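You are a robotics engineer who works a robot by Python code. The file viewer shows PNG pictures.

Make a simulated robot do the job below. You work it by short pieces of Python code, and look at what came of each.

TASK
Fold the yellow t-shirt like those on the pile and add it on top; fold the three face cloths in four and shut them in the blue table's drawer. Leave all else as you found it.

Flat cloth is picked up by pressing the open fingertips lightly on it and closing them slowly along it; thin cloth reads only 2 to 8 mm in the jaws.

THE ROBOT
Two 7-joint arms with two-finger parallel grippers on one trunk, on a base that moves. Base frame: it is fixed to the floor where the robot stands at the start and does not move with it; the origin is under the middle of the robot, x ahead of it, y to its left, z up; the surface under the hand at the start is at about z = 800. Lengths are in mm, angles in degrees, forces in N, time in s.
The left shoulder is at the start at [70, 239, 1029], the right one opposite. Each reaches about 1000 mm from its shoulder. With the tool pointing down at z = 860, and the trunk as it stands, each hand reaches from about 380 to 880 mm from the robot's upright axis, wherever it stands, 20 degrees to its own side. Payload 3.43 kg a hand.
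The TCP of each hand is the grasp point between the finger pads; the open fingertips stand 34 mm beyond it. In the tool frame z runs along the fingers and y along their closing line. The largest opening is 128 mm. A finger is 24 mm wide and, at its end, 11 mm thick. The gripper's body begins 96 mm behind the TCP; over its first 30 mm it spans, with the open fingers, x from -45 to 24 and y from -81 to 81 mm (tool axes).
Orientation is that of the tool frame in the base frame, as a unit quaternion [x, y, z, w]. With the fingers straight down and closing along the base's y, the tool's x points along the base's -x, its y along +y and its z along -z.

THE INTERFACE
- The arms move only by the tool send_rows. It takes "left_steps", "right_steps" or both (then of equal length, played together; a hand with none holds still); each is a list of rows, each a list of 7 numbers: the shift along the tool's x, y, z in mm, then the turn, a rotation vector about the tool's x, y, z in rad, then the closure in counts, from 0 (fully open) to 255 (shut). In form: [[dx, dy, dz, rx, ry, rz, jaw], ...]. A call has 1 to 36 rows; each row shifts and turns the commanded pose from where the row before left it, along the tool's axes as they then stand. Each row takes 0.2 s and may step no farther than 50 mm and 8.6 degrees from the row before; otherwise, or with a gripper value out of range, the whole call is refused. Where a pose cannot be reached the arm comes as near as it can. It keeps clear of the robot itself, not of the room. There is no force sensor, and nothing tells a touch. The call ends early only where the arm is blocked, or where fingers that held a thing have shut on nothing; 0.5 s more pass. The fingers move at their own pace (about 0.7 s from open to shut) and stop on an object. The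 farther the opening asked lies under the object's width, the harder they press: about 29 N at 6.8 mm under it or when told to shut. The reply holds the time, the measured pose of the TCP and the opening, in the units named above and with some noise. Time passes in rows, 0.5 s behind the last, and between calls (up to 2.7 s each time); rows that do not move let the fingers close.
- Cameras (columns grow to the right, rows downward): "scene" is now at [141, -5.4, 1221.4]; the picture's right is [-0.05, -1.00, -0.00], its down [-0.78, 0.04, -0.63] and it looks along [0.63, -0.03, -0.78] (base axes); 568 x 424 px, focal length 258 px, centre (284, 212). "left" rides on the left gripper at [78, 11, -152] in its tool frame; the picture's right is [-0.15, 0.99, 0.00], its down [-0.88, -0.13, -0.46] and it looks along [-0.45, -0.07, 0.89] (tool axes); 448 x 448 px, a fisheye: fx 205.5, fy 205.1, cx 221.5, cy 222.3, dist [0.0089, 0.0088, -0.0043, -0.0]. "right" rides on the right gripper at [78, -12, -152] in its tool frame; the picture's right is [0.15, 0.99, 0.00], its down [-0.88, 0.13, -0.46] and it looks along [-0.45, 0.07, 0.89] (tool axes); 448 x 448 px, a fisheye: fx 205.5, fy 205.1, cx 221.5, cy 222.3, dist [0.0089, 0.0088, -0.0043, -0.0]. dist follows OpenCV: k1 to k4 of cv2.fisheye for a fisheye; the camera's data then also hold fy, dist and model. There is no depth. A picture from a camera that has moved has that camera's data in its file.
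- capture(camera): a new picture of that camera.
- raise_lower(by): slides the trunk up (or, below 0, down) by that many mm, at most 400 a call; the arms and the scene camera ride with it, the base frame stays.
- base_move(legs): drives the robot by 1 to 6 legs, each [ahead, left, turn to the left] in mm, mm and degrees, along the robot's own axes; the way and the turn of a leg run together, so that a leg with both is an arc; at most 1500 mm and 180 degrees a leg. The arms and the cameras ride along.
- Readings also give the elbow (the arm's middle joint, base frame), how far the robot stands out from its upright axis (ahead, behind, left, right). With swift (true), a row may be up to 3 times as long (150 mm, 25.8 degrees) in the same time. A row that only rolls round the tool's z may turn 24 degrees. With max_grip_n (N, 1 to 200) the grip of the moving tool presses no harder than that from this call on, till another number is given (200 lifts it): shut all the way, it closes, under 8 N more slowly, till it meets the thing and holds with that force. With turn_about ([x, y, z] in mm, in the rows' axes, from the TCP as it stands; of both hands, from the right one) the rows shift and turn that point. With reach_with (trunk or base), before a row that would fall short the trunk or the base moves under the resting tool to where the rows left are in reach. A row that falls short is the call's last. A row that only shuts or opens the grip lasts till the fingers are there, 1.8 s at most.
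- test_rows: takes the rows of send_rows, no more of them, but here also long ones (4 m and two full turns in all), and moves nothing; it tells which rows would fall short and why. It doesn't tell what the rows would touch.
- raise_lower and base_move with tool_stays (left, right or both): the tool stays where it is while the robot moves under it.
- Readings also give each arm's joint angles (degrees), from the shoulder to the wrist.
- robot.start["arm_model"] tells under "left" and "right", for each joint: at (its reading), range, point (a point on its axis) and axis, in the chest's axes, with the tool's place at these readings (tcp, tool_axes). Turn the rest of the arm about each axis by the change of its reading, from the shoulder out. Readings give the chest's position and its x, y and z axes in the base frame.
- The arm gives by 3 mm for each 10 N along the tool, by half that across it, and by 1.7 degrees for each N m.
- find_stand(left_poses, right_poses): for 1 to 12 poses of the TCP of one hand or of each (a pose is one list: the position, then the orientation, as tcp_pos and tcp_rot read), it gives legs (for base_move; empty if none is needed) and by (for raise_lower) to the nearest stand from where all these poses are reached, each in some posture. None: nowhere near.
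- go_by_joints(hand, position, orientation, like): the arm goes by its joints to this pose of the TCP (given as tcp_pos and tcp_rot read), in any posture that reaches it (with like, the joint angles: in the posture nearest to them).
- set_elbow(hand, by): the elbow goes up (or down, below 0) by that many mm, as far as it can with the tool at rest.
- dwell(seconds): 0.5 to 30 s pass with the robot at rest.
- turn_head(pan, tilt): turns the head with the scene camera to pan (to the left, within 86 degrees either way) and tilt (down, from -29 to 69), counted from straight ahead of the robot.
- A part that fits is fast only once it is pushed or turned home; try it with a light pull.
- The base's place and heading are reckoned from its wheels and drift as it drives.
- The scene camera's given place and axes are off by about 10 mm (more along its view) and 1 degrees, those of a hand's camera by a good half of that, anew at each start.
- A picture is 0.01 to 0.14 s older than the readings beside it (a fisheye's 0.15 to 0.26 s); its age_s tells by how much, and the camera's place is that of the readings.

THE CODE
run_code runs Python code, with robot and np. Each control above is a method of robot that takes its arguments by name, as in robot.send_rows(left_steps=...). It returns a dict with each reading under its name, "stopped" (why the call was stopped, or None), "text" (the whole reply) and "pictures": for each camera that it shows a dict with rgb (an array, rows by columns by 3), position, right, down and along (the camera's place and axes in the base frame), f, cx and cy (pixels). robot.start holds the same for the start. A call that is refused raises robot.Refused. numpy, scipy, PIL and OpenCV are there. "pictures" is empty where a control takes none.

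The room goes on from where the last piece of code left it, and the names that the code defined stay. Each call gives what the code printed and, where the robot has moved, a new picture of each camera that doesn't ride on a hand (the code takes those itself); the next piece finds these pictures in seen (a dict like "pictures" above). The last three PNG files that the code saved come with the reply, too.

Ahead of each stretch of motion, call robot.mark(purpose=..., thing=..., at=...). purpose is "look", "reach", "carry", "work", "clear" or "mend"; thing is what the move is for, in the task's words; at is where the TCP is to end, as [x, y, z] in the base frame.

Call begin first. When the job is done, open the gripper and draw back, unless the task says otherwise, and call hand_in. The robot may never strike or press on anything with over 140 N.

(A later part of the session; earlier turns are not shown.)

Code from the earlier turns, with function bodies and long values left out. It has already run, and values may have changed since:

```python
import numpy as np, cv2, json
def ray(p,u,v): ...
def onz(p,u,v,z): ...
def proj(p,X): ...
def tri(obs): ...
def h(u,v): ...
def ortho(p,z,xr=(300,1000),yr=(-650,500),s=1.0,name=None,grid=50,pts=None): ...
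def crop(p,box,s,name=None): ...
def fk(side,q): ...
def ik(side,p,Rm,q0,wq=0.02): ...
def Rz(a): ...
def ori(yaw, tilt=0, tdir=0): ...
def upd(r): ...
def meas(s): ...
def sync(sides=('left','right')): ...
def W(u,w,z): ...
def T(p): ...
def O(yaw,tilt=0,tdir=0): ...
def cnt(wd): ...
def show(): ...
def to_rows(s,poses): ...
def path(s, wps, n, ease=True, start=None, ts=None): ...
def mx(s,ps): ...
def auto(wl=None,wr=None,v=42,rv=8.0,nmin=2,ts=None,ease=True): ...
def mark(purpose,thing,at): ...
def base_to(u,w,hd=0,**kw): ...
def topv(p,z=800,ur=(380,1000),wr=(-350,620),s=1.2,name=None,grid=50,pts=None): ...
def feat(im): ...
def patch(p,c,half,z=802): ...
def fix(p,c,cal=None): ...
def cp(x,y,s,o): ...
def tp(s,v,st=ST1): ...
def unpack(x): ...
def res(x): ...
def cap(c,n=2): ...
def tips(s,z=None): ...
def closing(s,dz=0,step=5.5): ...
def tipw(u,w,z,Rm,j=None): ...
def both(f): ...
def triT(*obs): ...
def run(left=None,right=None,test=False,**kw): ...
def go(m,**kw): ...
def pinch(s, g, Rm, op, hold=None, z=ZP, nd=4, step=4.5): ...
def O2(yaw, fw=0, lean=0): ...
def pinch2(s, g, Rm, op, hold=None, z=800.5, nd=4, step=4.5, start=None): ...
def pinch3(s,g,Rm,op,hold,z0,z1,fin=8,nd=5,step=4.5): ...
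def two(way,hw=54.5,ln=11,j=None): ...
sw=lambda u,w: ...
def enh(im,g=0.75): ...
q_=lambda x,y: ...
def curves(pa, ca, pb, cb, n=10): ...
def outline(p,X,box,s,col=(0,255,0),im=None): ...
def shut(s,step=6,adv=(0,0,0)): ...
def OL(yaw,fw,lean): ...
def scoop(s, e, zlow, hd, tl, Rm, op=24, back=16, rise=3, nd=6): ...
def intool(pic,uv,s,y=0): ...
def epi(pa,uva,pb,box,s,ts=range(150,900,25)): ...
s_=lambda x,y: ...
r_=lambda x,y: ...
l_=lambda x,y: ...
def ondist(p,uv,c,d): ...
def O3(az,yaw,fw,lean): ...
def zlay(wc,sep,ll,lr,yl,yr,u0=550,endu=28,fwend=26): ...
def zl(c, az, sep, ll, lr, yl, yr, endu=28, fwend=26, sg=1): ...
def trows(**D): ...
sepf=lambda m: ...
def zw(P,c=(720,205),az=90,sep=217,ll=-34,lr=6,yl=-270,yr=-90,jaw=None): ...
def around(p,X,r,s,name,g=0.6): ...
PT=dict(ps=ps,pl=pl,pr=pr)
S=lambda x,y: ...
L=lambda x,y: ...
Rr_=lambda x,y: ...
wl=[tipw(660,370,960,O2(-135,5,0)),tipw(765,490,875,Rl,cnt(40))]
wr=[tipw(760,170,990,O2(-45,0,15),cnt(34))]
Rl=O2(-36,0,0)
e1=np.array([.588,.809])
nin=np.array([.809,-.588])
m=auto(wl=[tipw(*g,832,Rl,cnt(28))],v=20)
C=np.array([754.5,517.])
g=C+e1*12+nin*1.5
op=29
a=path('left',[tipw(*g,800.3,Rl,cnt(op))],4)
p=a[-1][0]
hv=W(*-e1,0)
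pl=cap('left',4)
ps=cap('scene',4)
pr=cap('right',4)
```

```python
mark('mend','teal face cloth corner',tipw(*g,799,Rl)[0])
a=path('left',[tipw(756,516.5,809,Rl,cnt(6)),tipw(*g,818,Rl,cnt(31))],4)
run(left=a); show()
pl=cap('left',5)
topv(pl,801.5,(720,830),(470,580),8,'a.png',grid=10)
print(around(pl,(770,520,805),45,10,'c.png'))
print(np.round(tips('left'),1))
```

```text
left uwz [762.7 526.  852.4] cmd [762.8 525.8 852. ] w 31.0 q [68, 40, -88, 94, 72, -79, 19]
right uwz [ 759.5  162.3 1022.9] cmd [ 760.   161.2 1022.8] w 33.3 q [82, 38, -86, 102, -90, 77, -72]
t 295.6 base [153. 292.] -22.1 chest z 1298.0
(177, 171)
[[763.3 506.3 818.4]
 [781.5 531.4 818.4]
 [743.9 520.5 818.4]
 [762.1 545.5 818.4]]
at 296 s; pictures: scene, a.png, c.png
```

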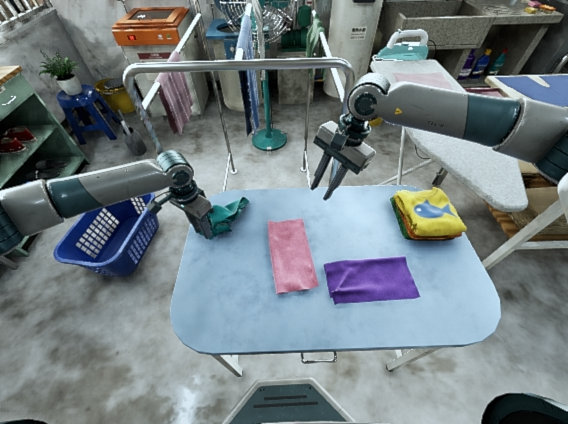

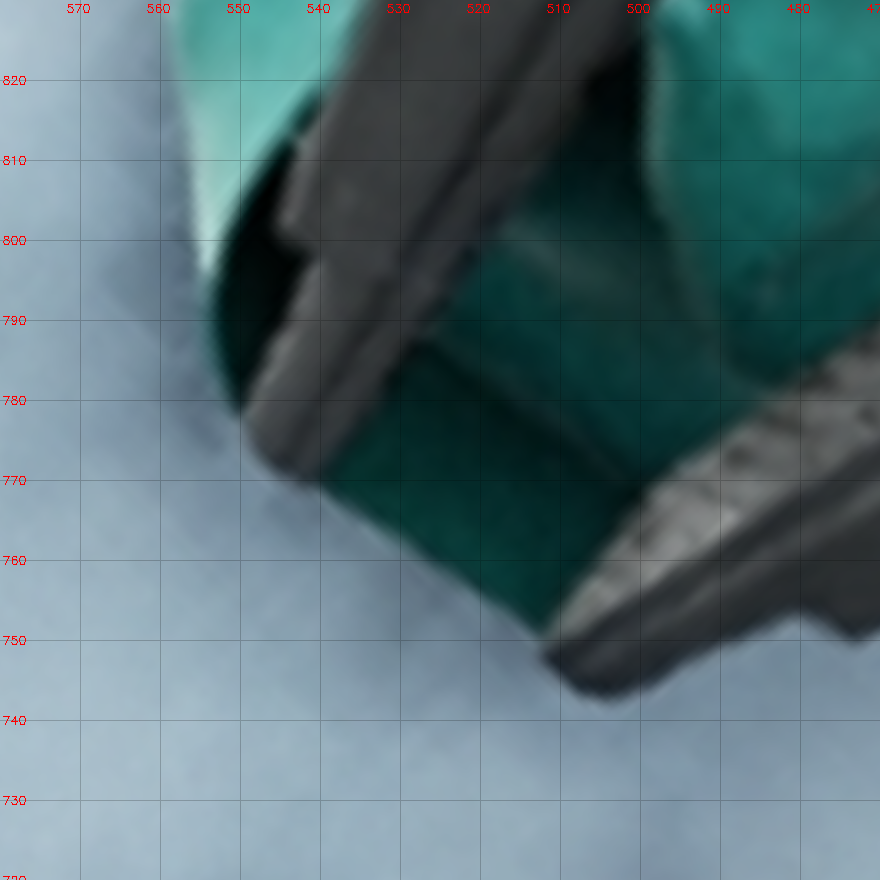

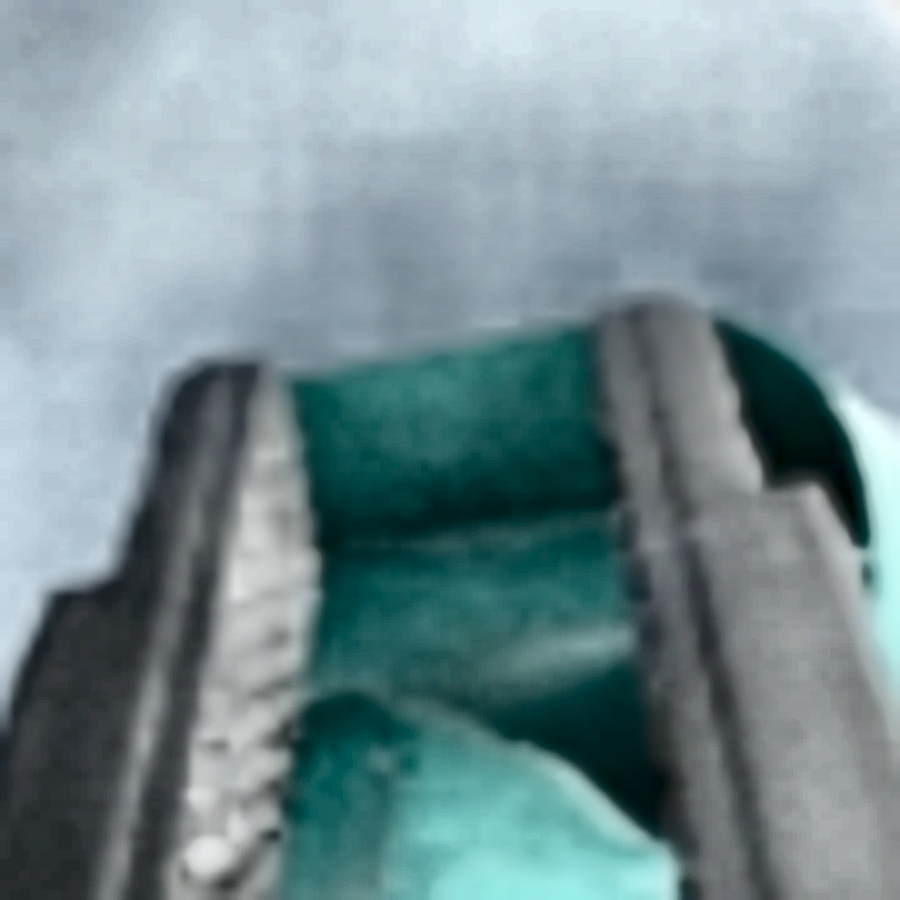

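```python
ps=cap('scene',8); pr=cap('right',8)
topv(ps,801.5,(710,820),(460,570),8,'b.png',grid=10)
topv(pr,801.5,(710,820),(460,570),8,'a.png',grid=10)
```

```text
at 296 s; pictures: b.png, a.png
```

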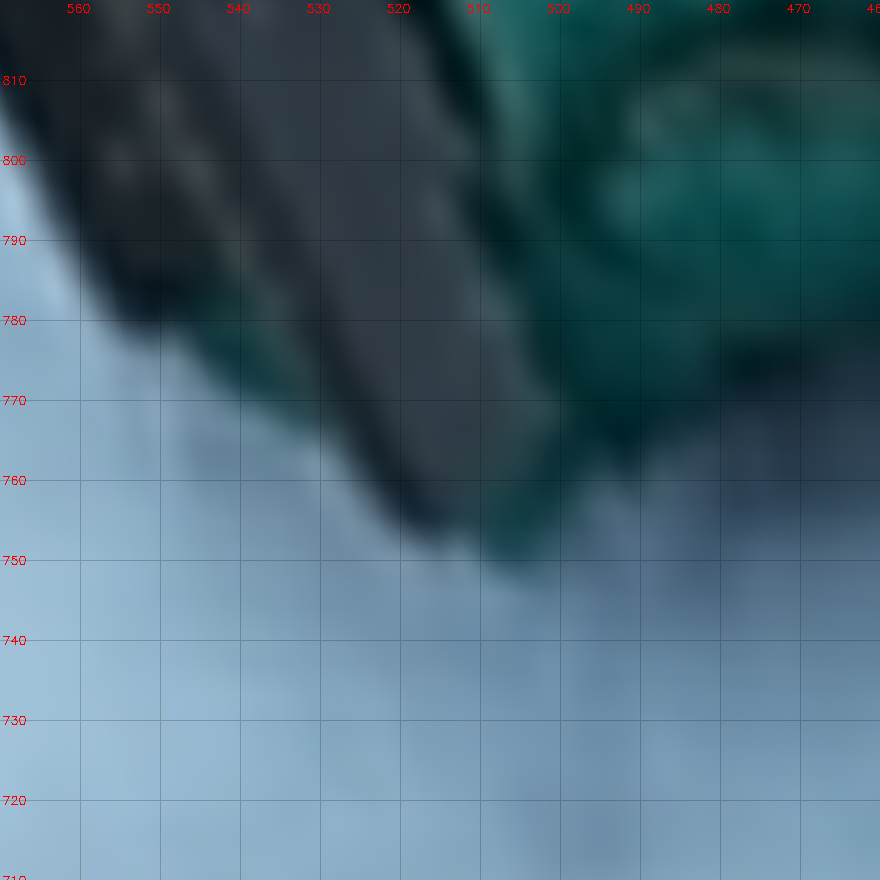

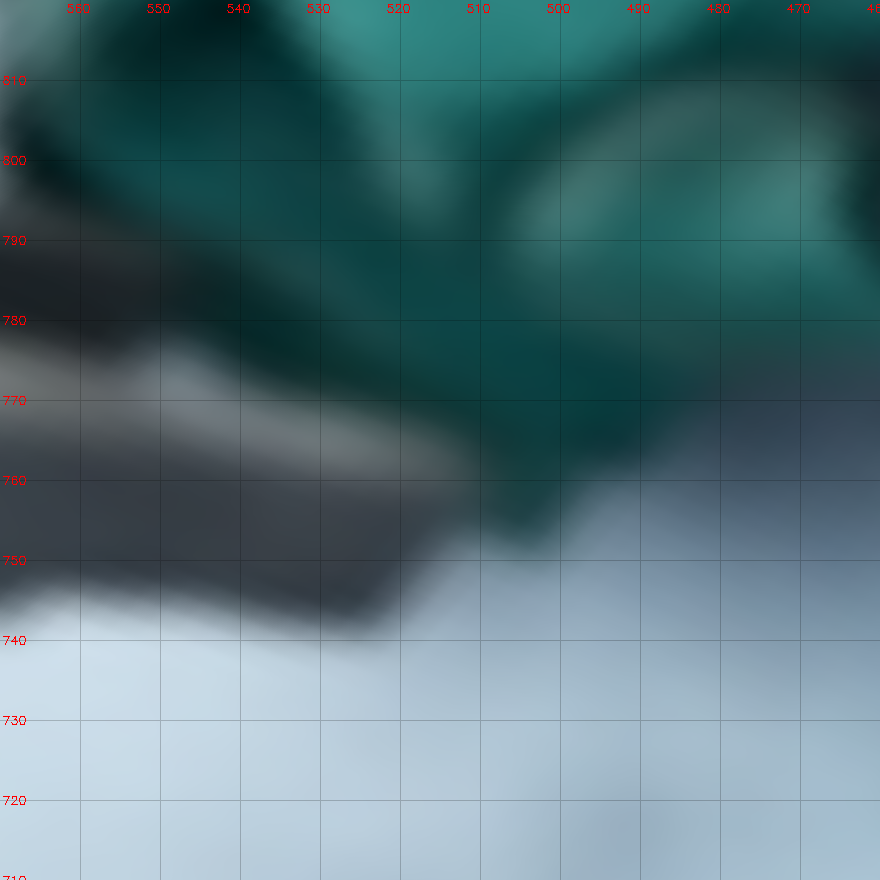

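```python
C=np.array([746.7,505.5]); g=C+e1*18.5+nin*3.5
op=31
a=path('left',[tipw(*g,799,Rl,cnt(op))],4); p=a[-1][0]; hv=W(*-e1,0)
for wd in (27,23,19,15,11,8): a.append((p+hv*(op-wd)/2,Rl,cnt(wd)))
a.append((a[-1][0]+hv*2+[0,0,.5],Rl,255))
run(left=a); show()
pl=cap('left',4); ps=cap('scene',4); pr=cap('right',4)
print(around(pl,(755,510,805),45,10,'c.png'),around(ps,(760,505,810),30,14,'b.png'),around(pr,(760,505,810),30,14,'a.png'))
```

```text
left uwz [753.4 508.  835.6] cmd [752.5 507.5 833.5] w 0.0 q [66, 38, -88, 94, 70, -78, 22]
right uwz [ 759.4  162.2 1022.8] cmd [ 760.   161.2 1022.8] w 33.3 q [82, 38, -86, 102, -90, 77, -72]
t 298.2 base [153. 292.] -22.1 chest z 1298.0
(178, 170) (180, 204) (294, 63)
at 298 s; pictures: scene, c.png, b.png, a.png
```

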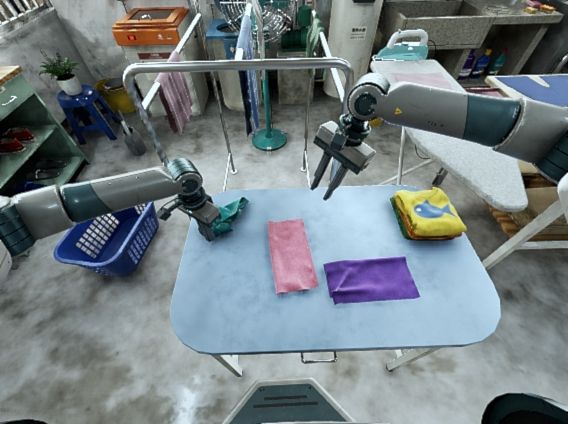

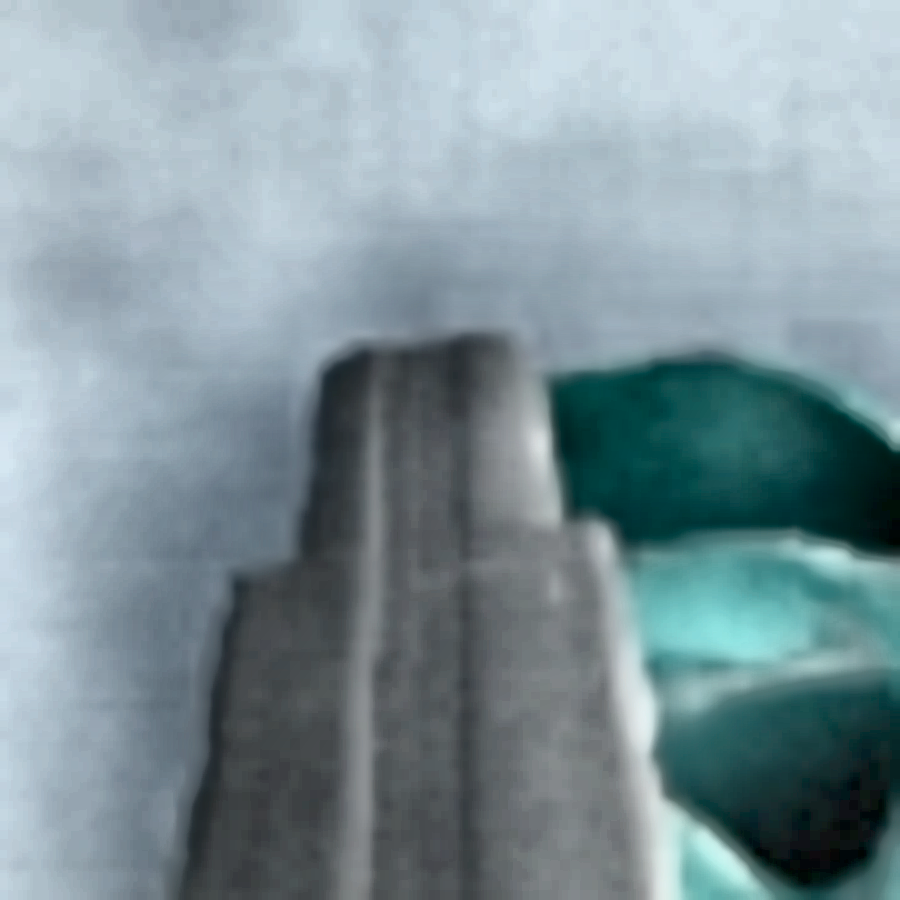

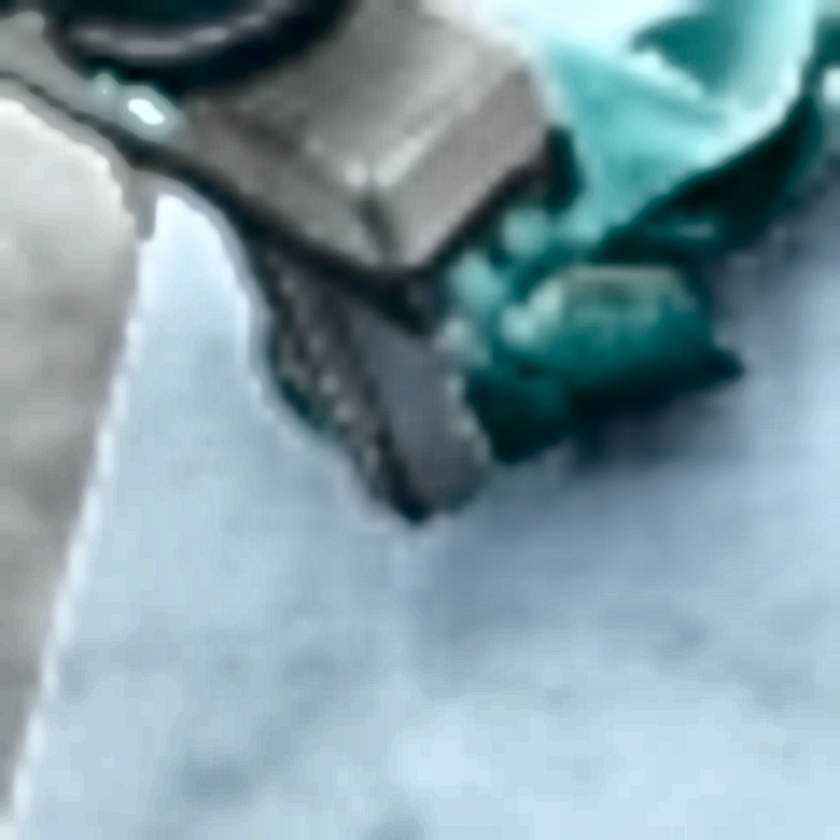

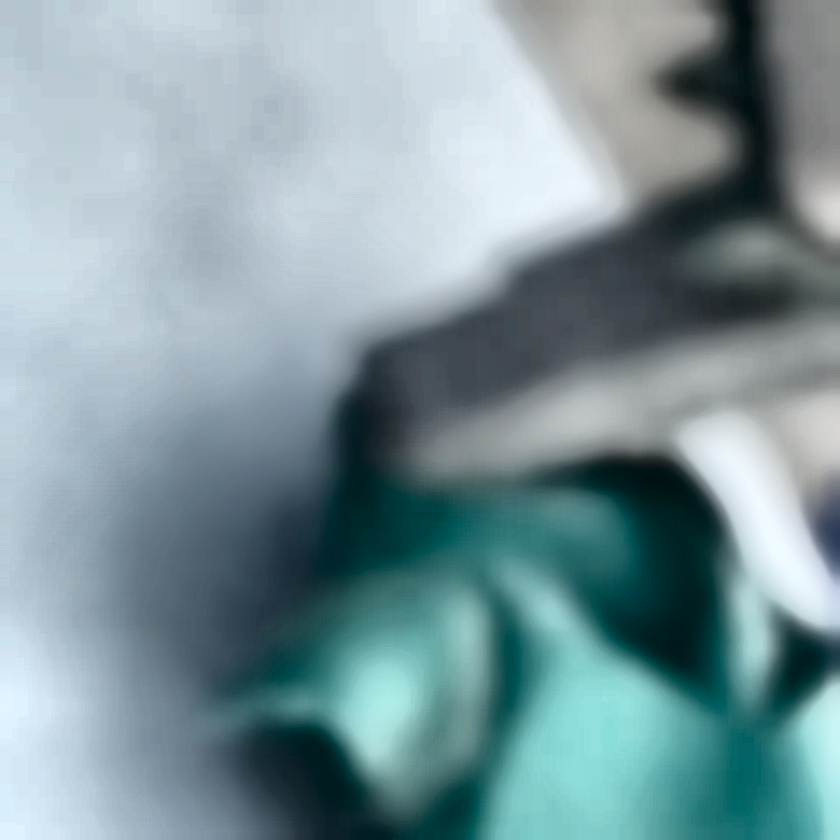

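```python
Rl=O2(-10,0,0)
mark('mend','teal face cloth: top corner',tipw(792,490,815,Rl)[0])
a=path('left',[tipw(753,508,815,O2(-35,0,0),cnt(8)),tipw(770,498,848,O2(-22,0,0),cnt(30)),tipw(800,490,862,Rl,cnt(44))],7)
go(dict(left=a)); show()
pl=cap('left',5); ps=cap('scene',6); pr=cap('right',6)
X=(800,490,815)
print(around(pl,X,55,8,'c.png'),around(ps,X,30,14,'b.png'),around(pr,X,35,13,'a.png'))
```

```text
left uwz [800.  490.  896.6] cmd [800. 490. 896.] w 43.0 q [71, 34, -84, 88, 74, -84, 44]
right uwz [ 759.6  162.1 1022.8] cmd [ 760.   161.2 1022.8] w 33.3 q [82, 38, -86, 102, -90, 77, -72]
t 300.0 base [153. 292.] -22.1 chest z 1298.0
(166, 142) (185, 193) (296, 76)
at 300 s; pictures: scene, c.png, b.png, a.png
```

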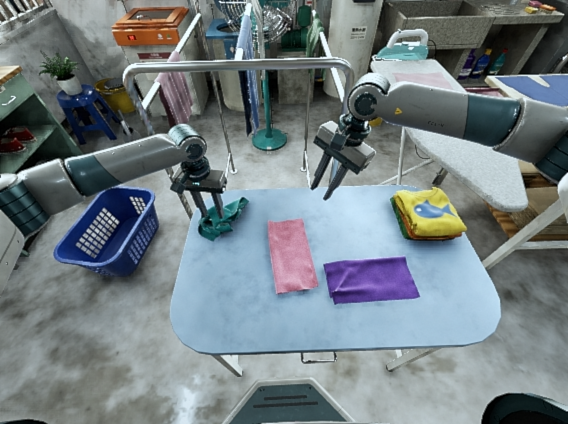

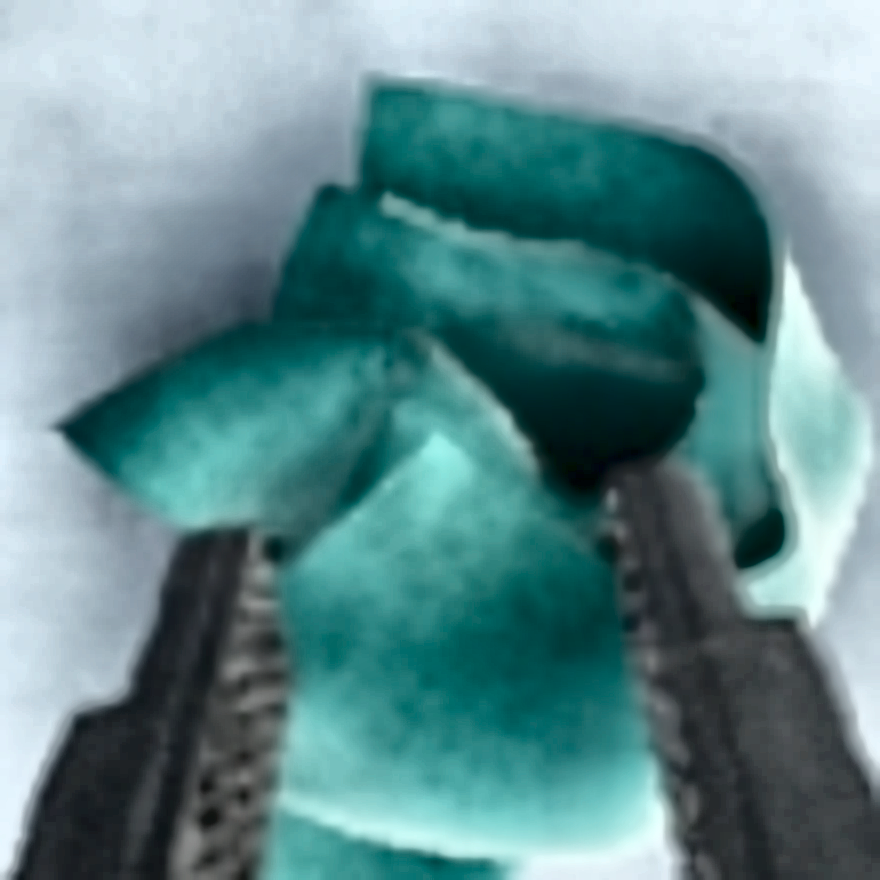

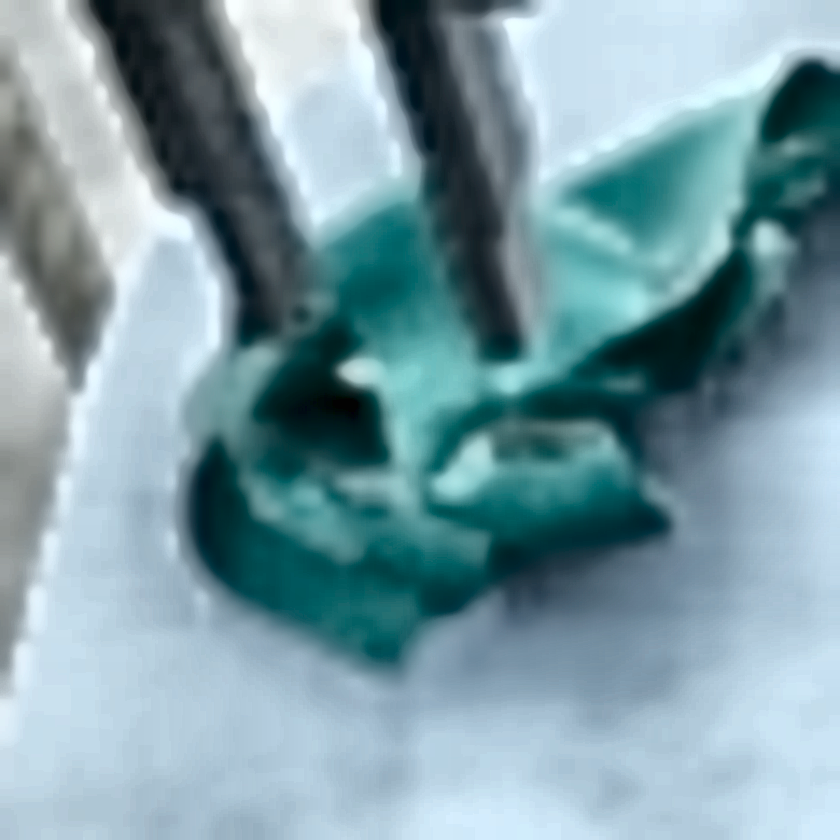

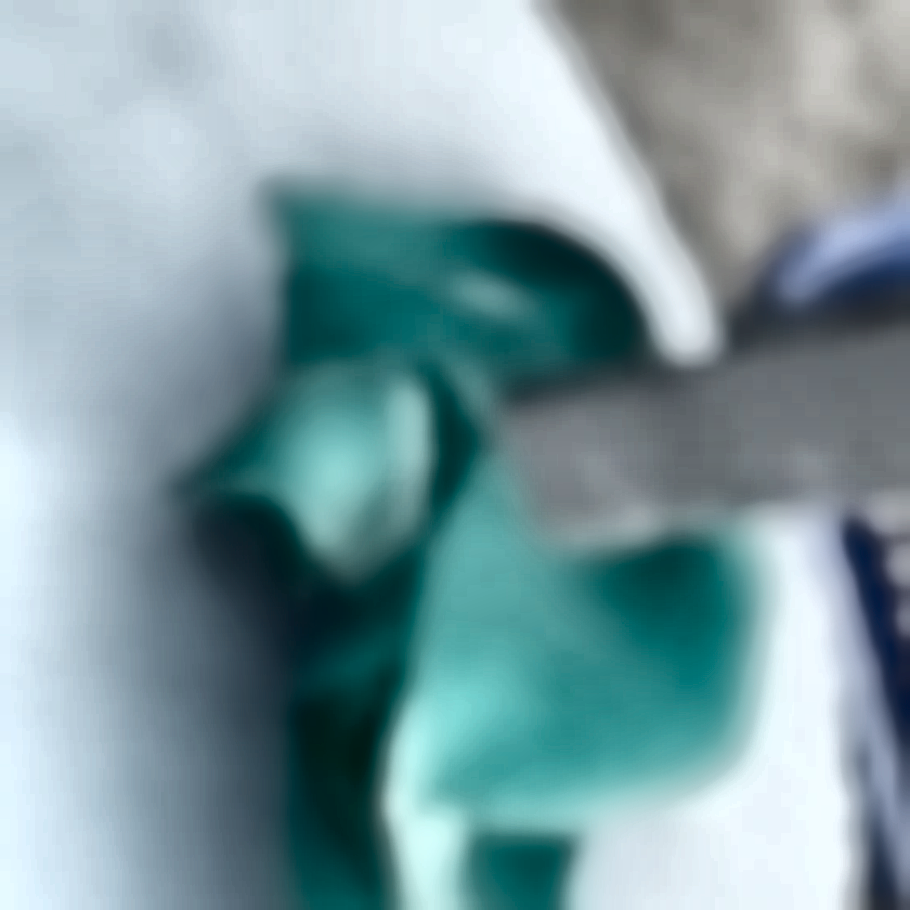

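```python
pl=cap('left',12); ps=cap('scene',12); pr=cap('right',12)
print(around(pl,(800,485,820),30,15,'c.png',0.7),around(ps,(800,485,820),16,28,'b.png',0.7),around(pr,(800,485,820),18,25,'a.png',0.7))
for z in (810,820,830): print(z,[T(onz(pl,*cp(x,y,8,(166,142)),z)).round().tolist() for x,y in[(435,435),(285,575),(600,560),(420,335),(60,428)]])
```

```text
(187, 170) (201, 206) (313, 94)
810 [[799.0, 488.0, 810.0], [814.0, 458.0, 810.0], [828.0, 506.0, 810.0], [783.0, 491.0, 810.0], [778.0, 433.0, 810.0]]
820 [[796.0, 490.0, 820.0], [810.0, 460.0, 820.0], [824.0, 507.0, 820.0], [781.0, 493.0, 820.0], [776.0, 437.0, 820.0]]
830 [[793.0, 491.0, 830.0], [806.0, 463.0, 830.0], [819.0, 507.0, 830.0], [778.0, 494.0, 830.0], [773.0, 440.0, 830.0]]
at 300 s; pictures: c.png, b.png, a.png
```

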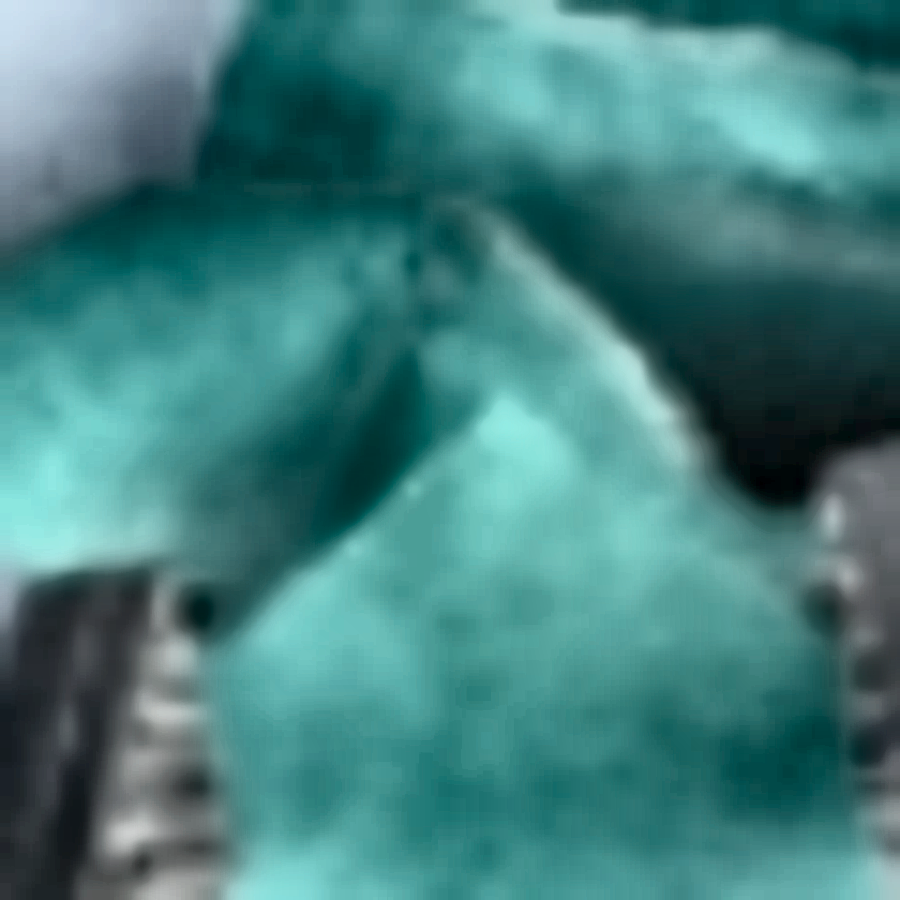

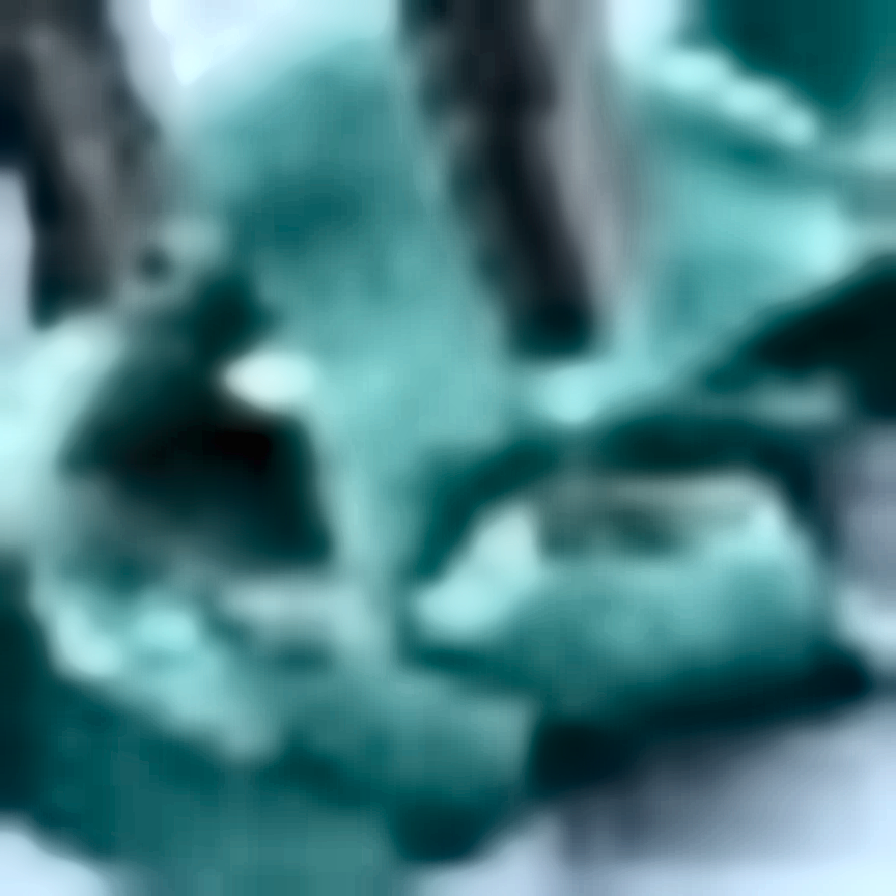

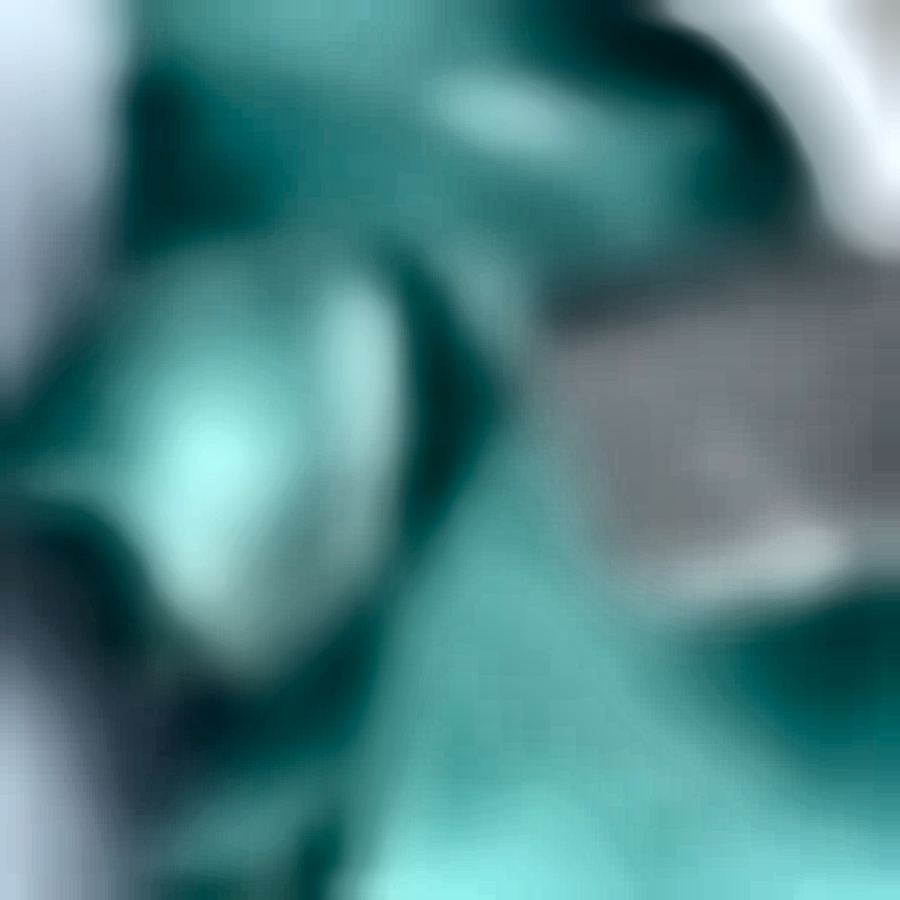

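```python
L=lambda x,y:(pl,cp(x,y,8,(166,142))); S=lambda x,y:(ps,cp(x,y,14,(185,193))); Rr_=lambda x,y:(pr,cp(x,y,13,(296,76)))
print('D',triT(L(58,428),S(672,525),Rr_(178,482)))
print('far arch',triT(L(185,528),S(612,428),Rr_(345,582)), triT(L(185,528),Rr_(345,582)),triT(L(185,528),S(612,428)))
print('near',triT(L(245,322),S(520,550),Rr_(290,372)),triT(L(245,322),Rr_(290,372)))
print('A',triT(L(368,76),S(395,668),Rr_(268,186)))
topv(pl,808,(730,850),(400,520),7.5,'a.png',grid=10)
topv(pr,808,(730,850),(400,520),7.5,'c.png',grid=10)
topv(PT['pl'],808,(730,850),(400,520),7.5,'b.png',grid=10)
```

```text
D (array([775., 434., 812.]), [2.2, 1.6, 1.1])
far arch (array([799., 449., 819.]), [1.6, 1.7, 3.1]) (array([800., 448., 820.]), [2.2, 2.2]) (array([798., 448., 819.]), [0.3, 0.3])
near (array([771., 468., 811.]), [1.5, 1.4, 0.4]) (array([771., 468., 813.]), [0.7, 0.7])
A (array([745., 496., 801.]), [0.5, 0.7, 0.5])
at 300 s; pictures: a.png, c.png, b.png
```

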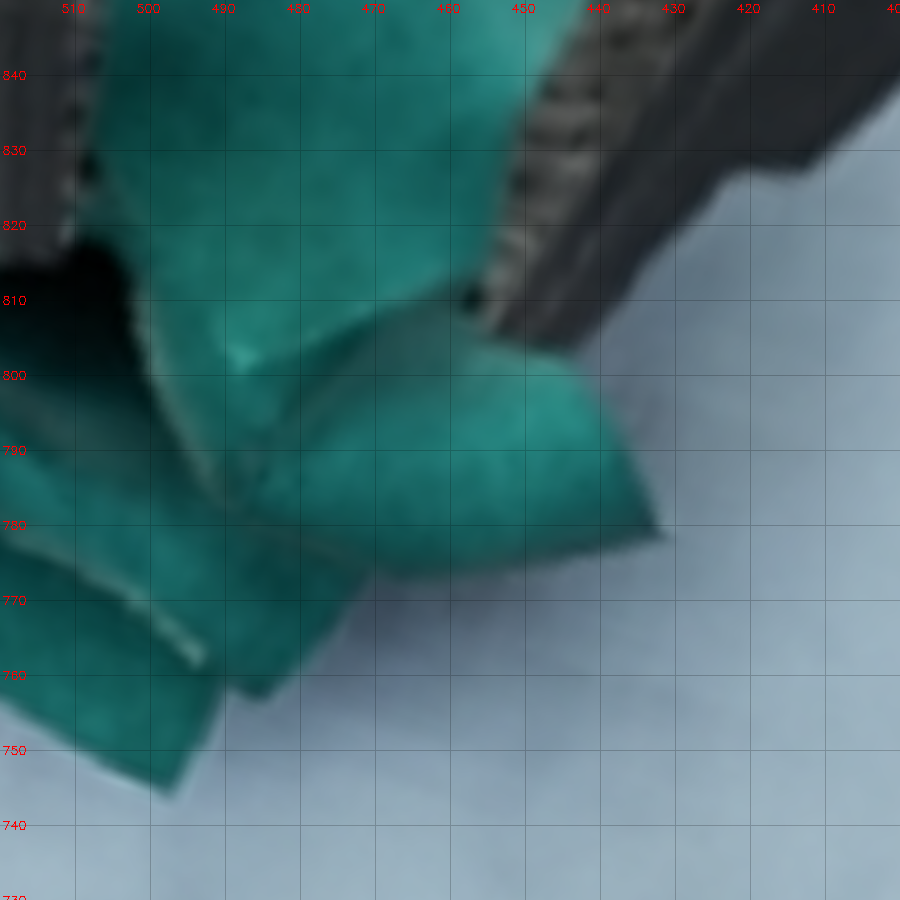

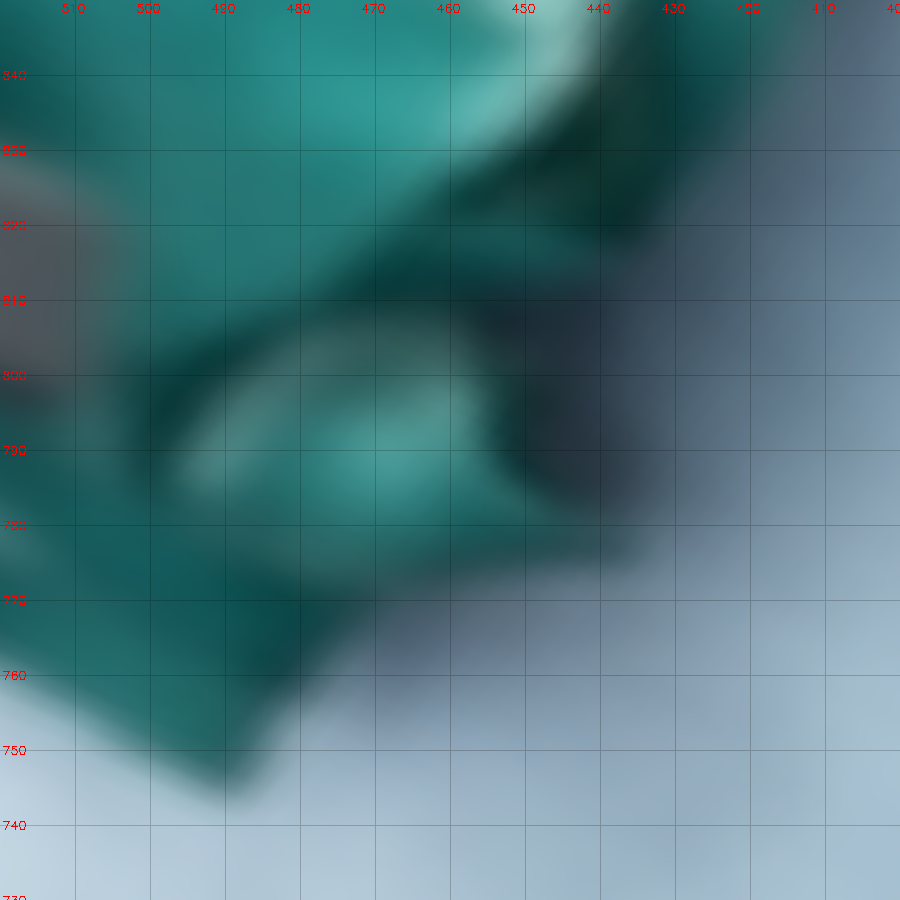

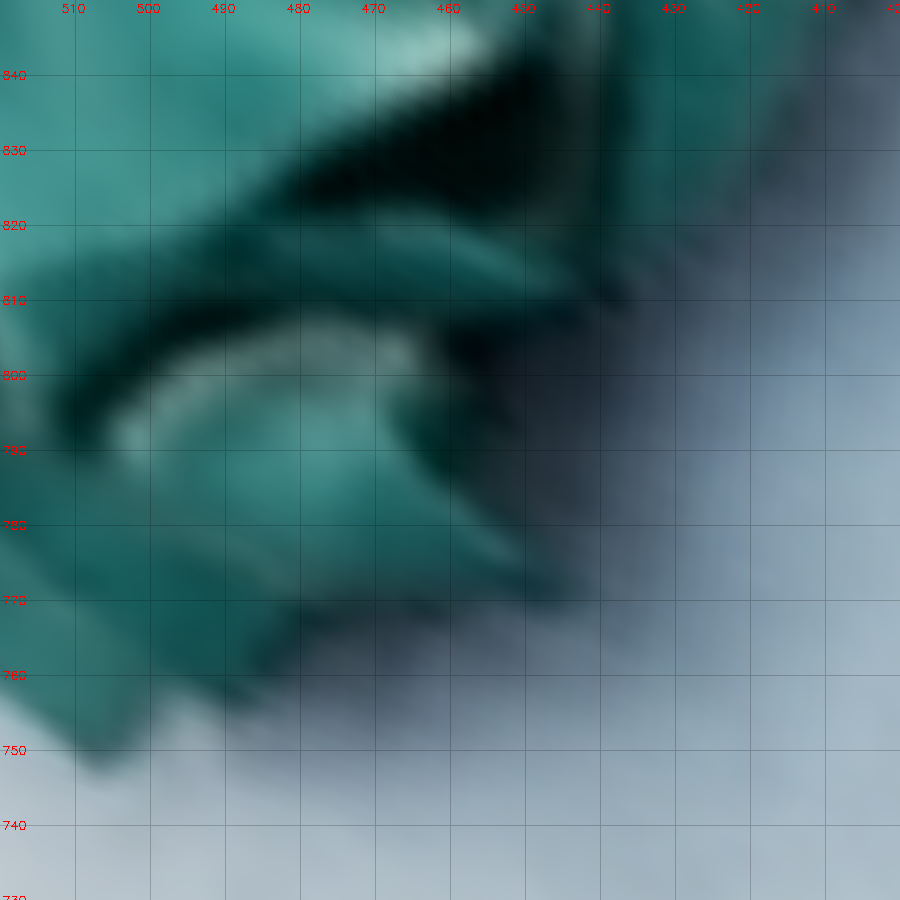

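```python
e1=np.array([np.cos(np.radians(66)),np.sin(np.radians(66))]); Dc=np.array([775.5,434.5])
Rl=O3(66,-90,6,0); print(T(Rl[:,2]).round(2),T(Rl[:,0]).round(2))
op=27; g=Dc+e1*(op/2-2)
mark('reach','teal face cloth corner',tipw(*g,802,Rl)[0])
a=path('left',[tipw(786,460,850,O3(70,-90,4,0),cnt(32)),tipw(*(g-e1*2.5),828,Rl,cnt(op))],5)
go(dict(left=a)); show()
pl=cap('left',6); pr=cap('right',6)
X=(780,445,812)
print(around(pl,X,40,11,'c.png'),around(pr,X,25,18,'a.png')); print(np.round(tips('left'),1))
```

```text
[ 0.04  0.1  -0.99] [-0.91  0.41 -0.  ]
left uwz [778.5 439.1 862.6] cmd [777.7 439.5 861.8] w 26.1 q [69, 28, -89, 90, 67, -85, 40]
right uwz [ 759.5  161.9 1022.8] cmd [ 760.   161.2 1022.8] w 33.3 q [82, 38, -86, 102, -90, 77, -72]
t 301.8 base [153. 292.] -22.1 chest z 1298.0
(181, 166) (288, 87)
[[785.6 425.7 827.4]
 [796.1 449.4 830.1]
 [763.6 435.4 827.5]
 [774.1 459.1 830.2]]
at 302 s; pictures: scene, c.png, a.png
```

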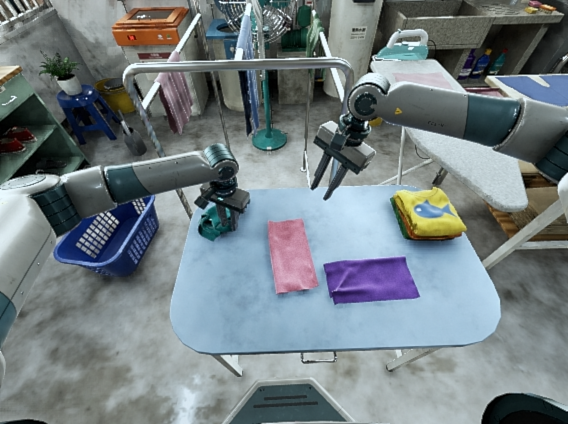

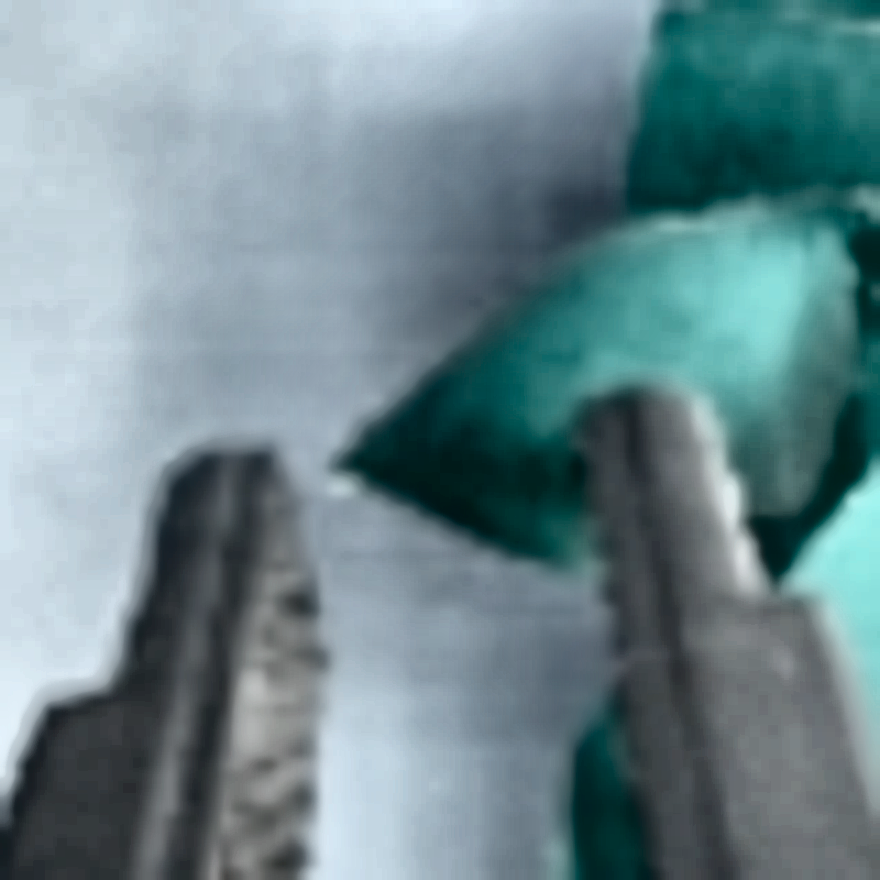

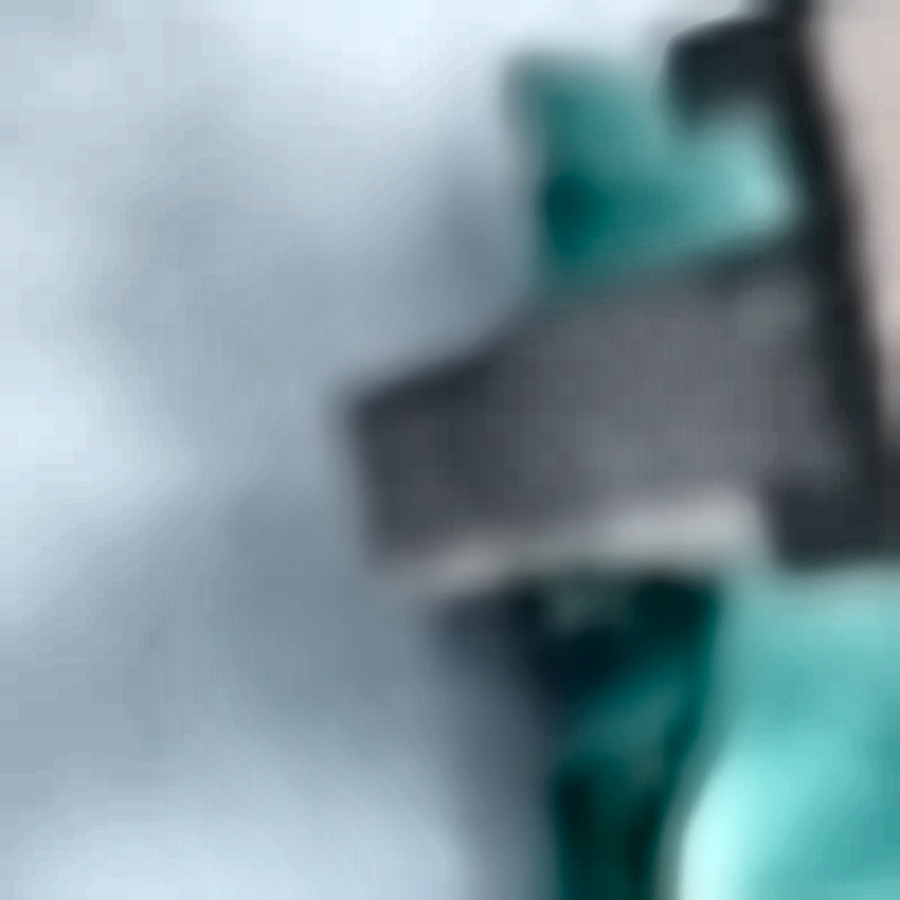

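```python
Dm=T(onz(pl,*cp(335,466,11,(181,166)),812)); print(Dm.round(1))
assert np.linalg.norm(Dm[:2]-Dc)<3
g=Dm[:2]+e1*(op/2-2)
a=path('left',[tipw(*g,802.3,Rl,cnt(op))],4); p=a[-1][0]; hv=W(*-e1,0)
for wd in (23,19,15,11,8): a.append((p+hv*(op-wd)/2+[0,0,-1.1*(op-wd)/19],Rl,cnt(wd)))
a.append((a[-1][0]+hv*2,Rl,255))
run(left=a); show()
pl=cap('left',4); ps=cap('scene',4)
print(around(pl,X,40,11,'c.png'),around(ps,X,25,16,'b.png'))
```

```text
[774.7 434.5 812. ]
left uwz [774.3 431.  836.5] cmd [773.3 431.2 835. ] w 2.6 q [68, 26, -91, 88, 65, -83, 41]
right uwz [ 759.4  161.8 1022.8] cmd [ 760.   161.2 1022.8] w 33.3 q [82, 38, -86, 102, -90, 77, -72]
t 304.2 base [153. 292.] -22.1 chest z 1299.1
(193, 175) (204, 203)
at 304 s; pictures: scene, c.png, b.png
```

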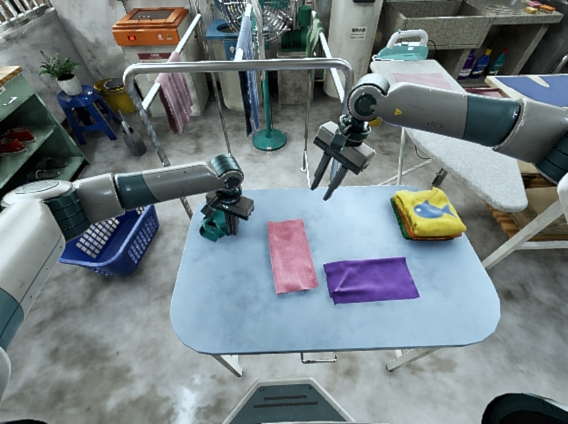

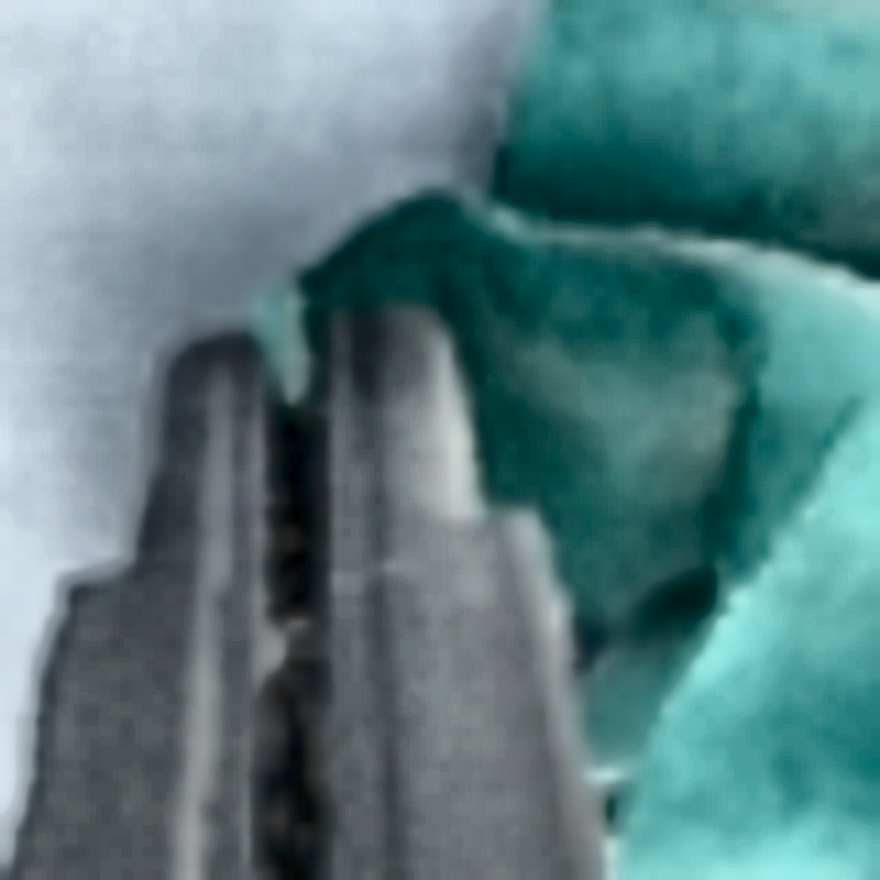

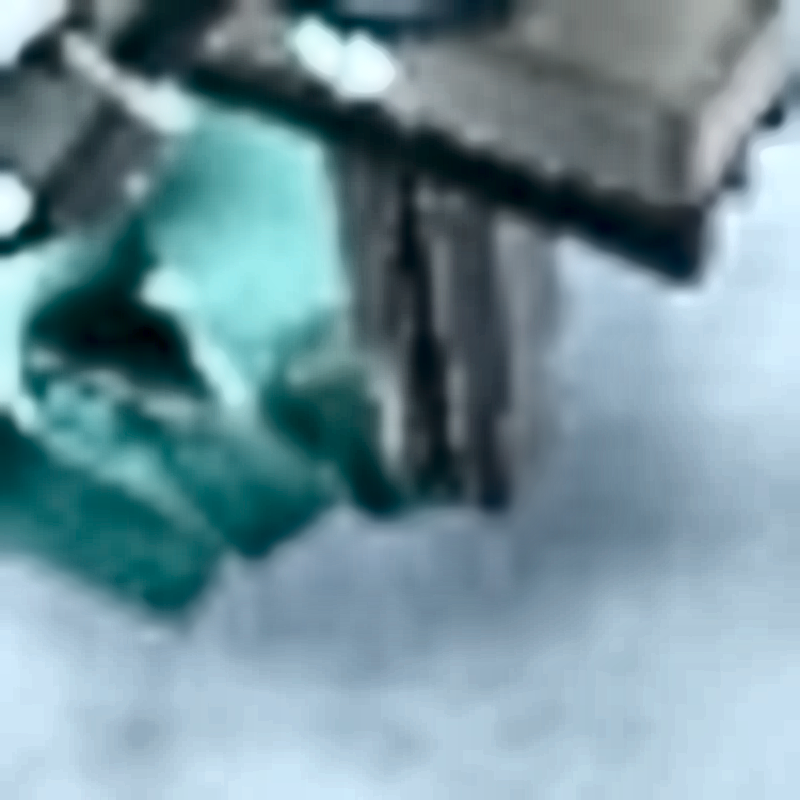

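```python
Rl2=O2(-40,0,-5)
mark('carry','teal face cloth: hang it by its corner',tipw(700,430,1118,Rl2)[0])
wl=[tipw(778,440,850,Rl),tipw(770,450,980,O2(-30,0,0)),tipw(700,435,1118,Rl2)]
wr=[tipw(690,240,985,O2(-90,0,58),cnt(34))]
m=auto(wl=wl,wr=wr,v=24)
go(m); show()
upd(robot.dwell(seconds=2))
pl=cap('left',2); ps=cap('scene',2); pr=cap('right',2)
enh(crop(pl,(150,100,310,260),5.6)).save('a.png')
enh(crop(ps,(160,150,290,280),7)).save('b.png')
enh(crop(pr,(150,20,330,250),4)).save('c.png')
```

```text
left uwz [ 700.8  436.6 1152.5] cmd [ 700.   438.  1151.9] w 2.4 q [89, 37, -74, 112, 96, -100, 36]
right uwz [ 689.3  211.9 1003.1] cmd [ 690.   211.2 1003. ] w 33.3 q [58, 50, -73, 111, -71, 43, -51]
t 308.3 base [153. 292.] -22.1 chest z 1298.4
at 311 s; pictures: scene, a.png, b.png, c.png
```

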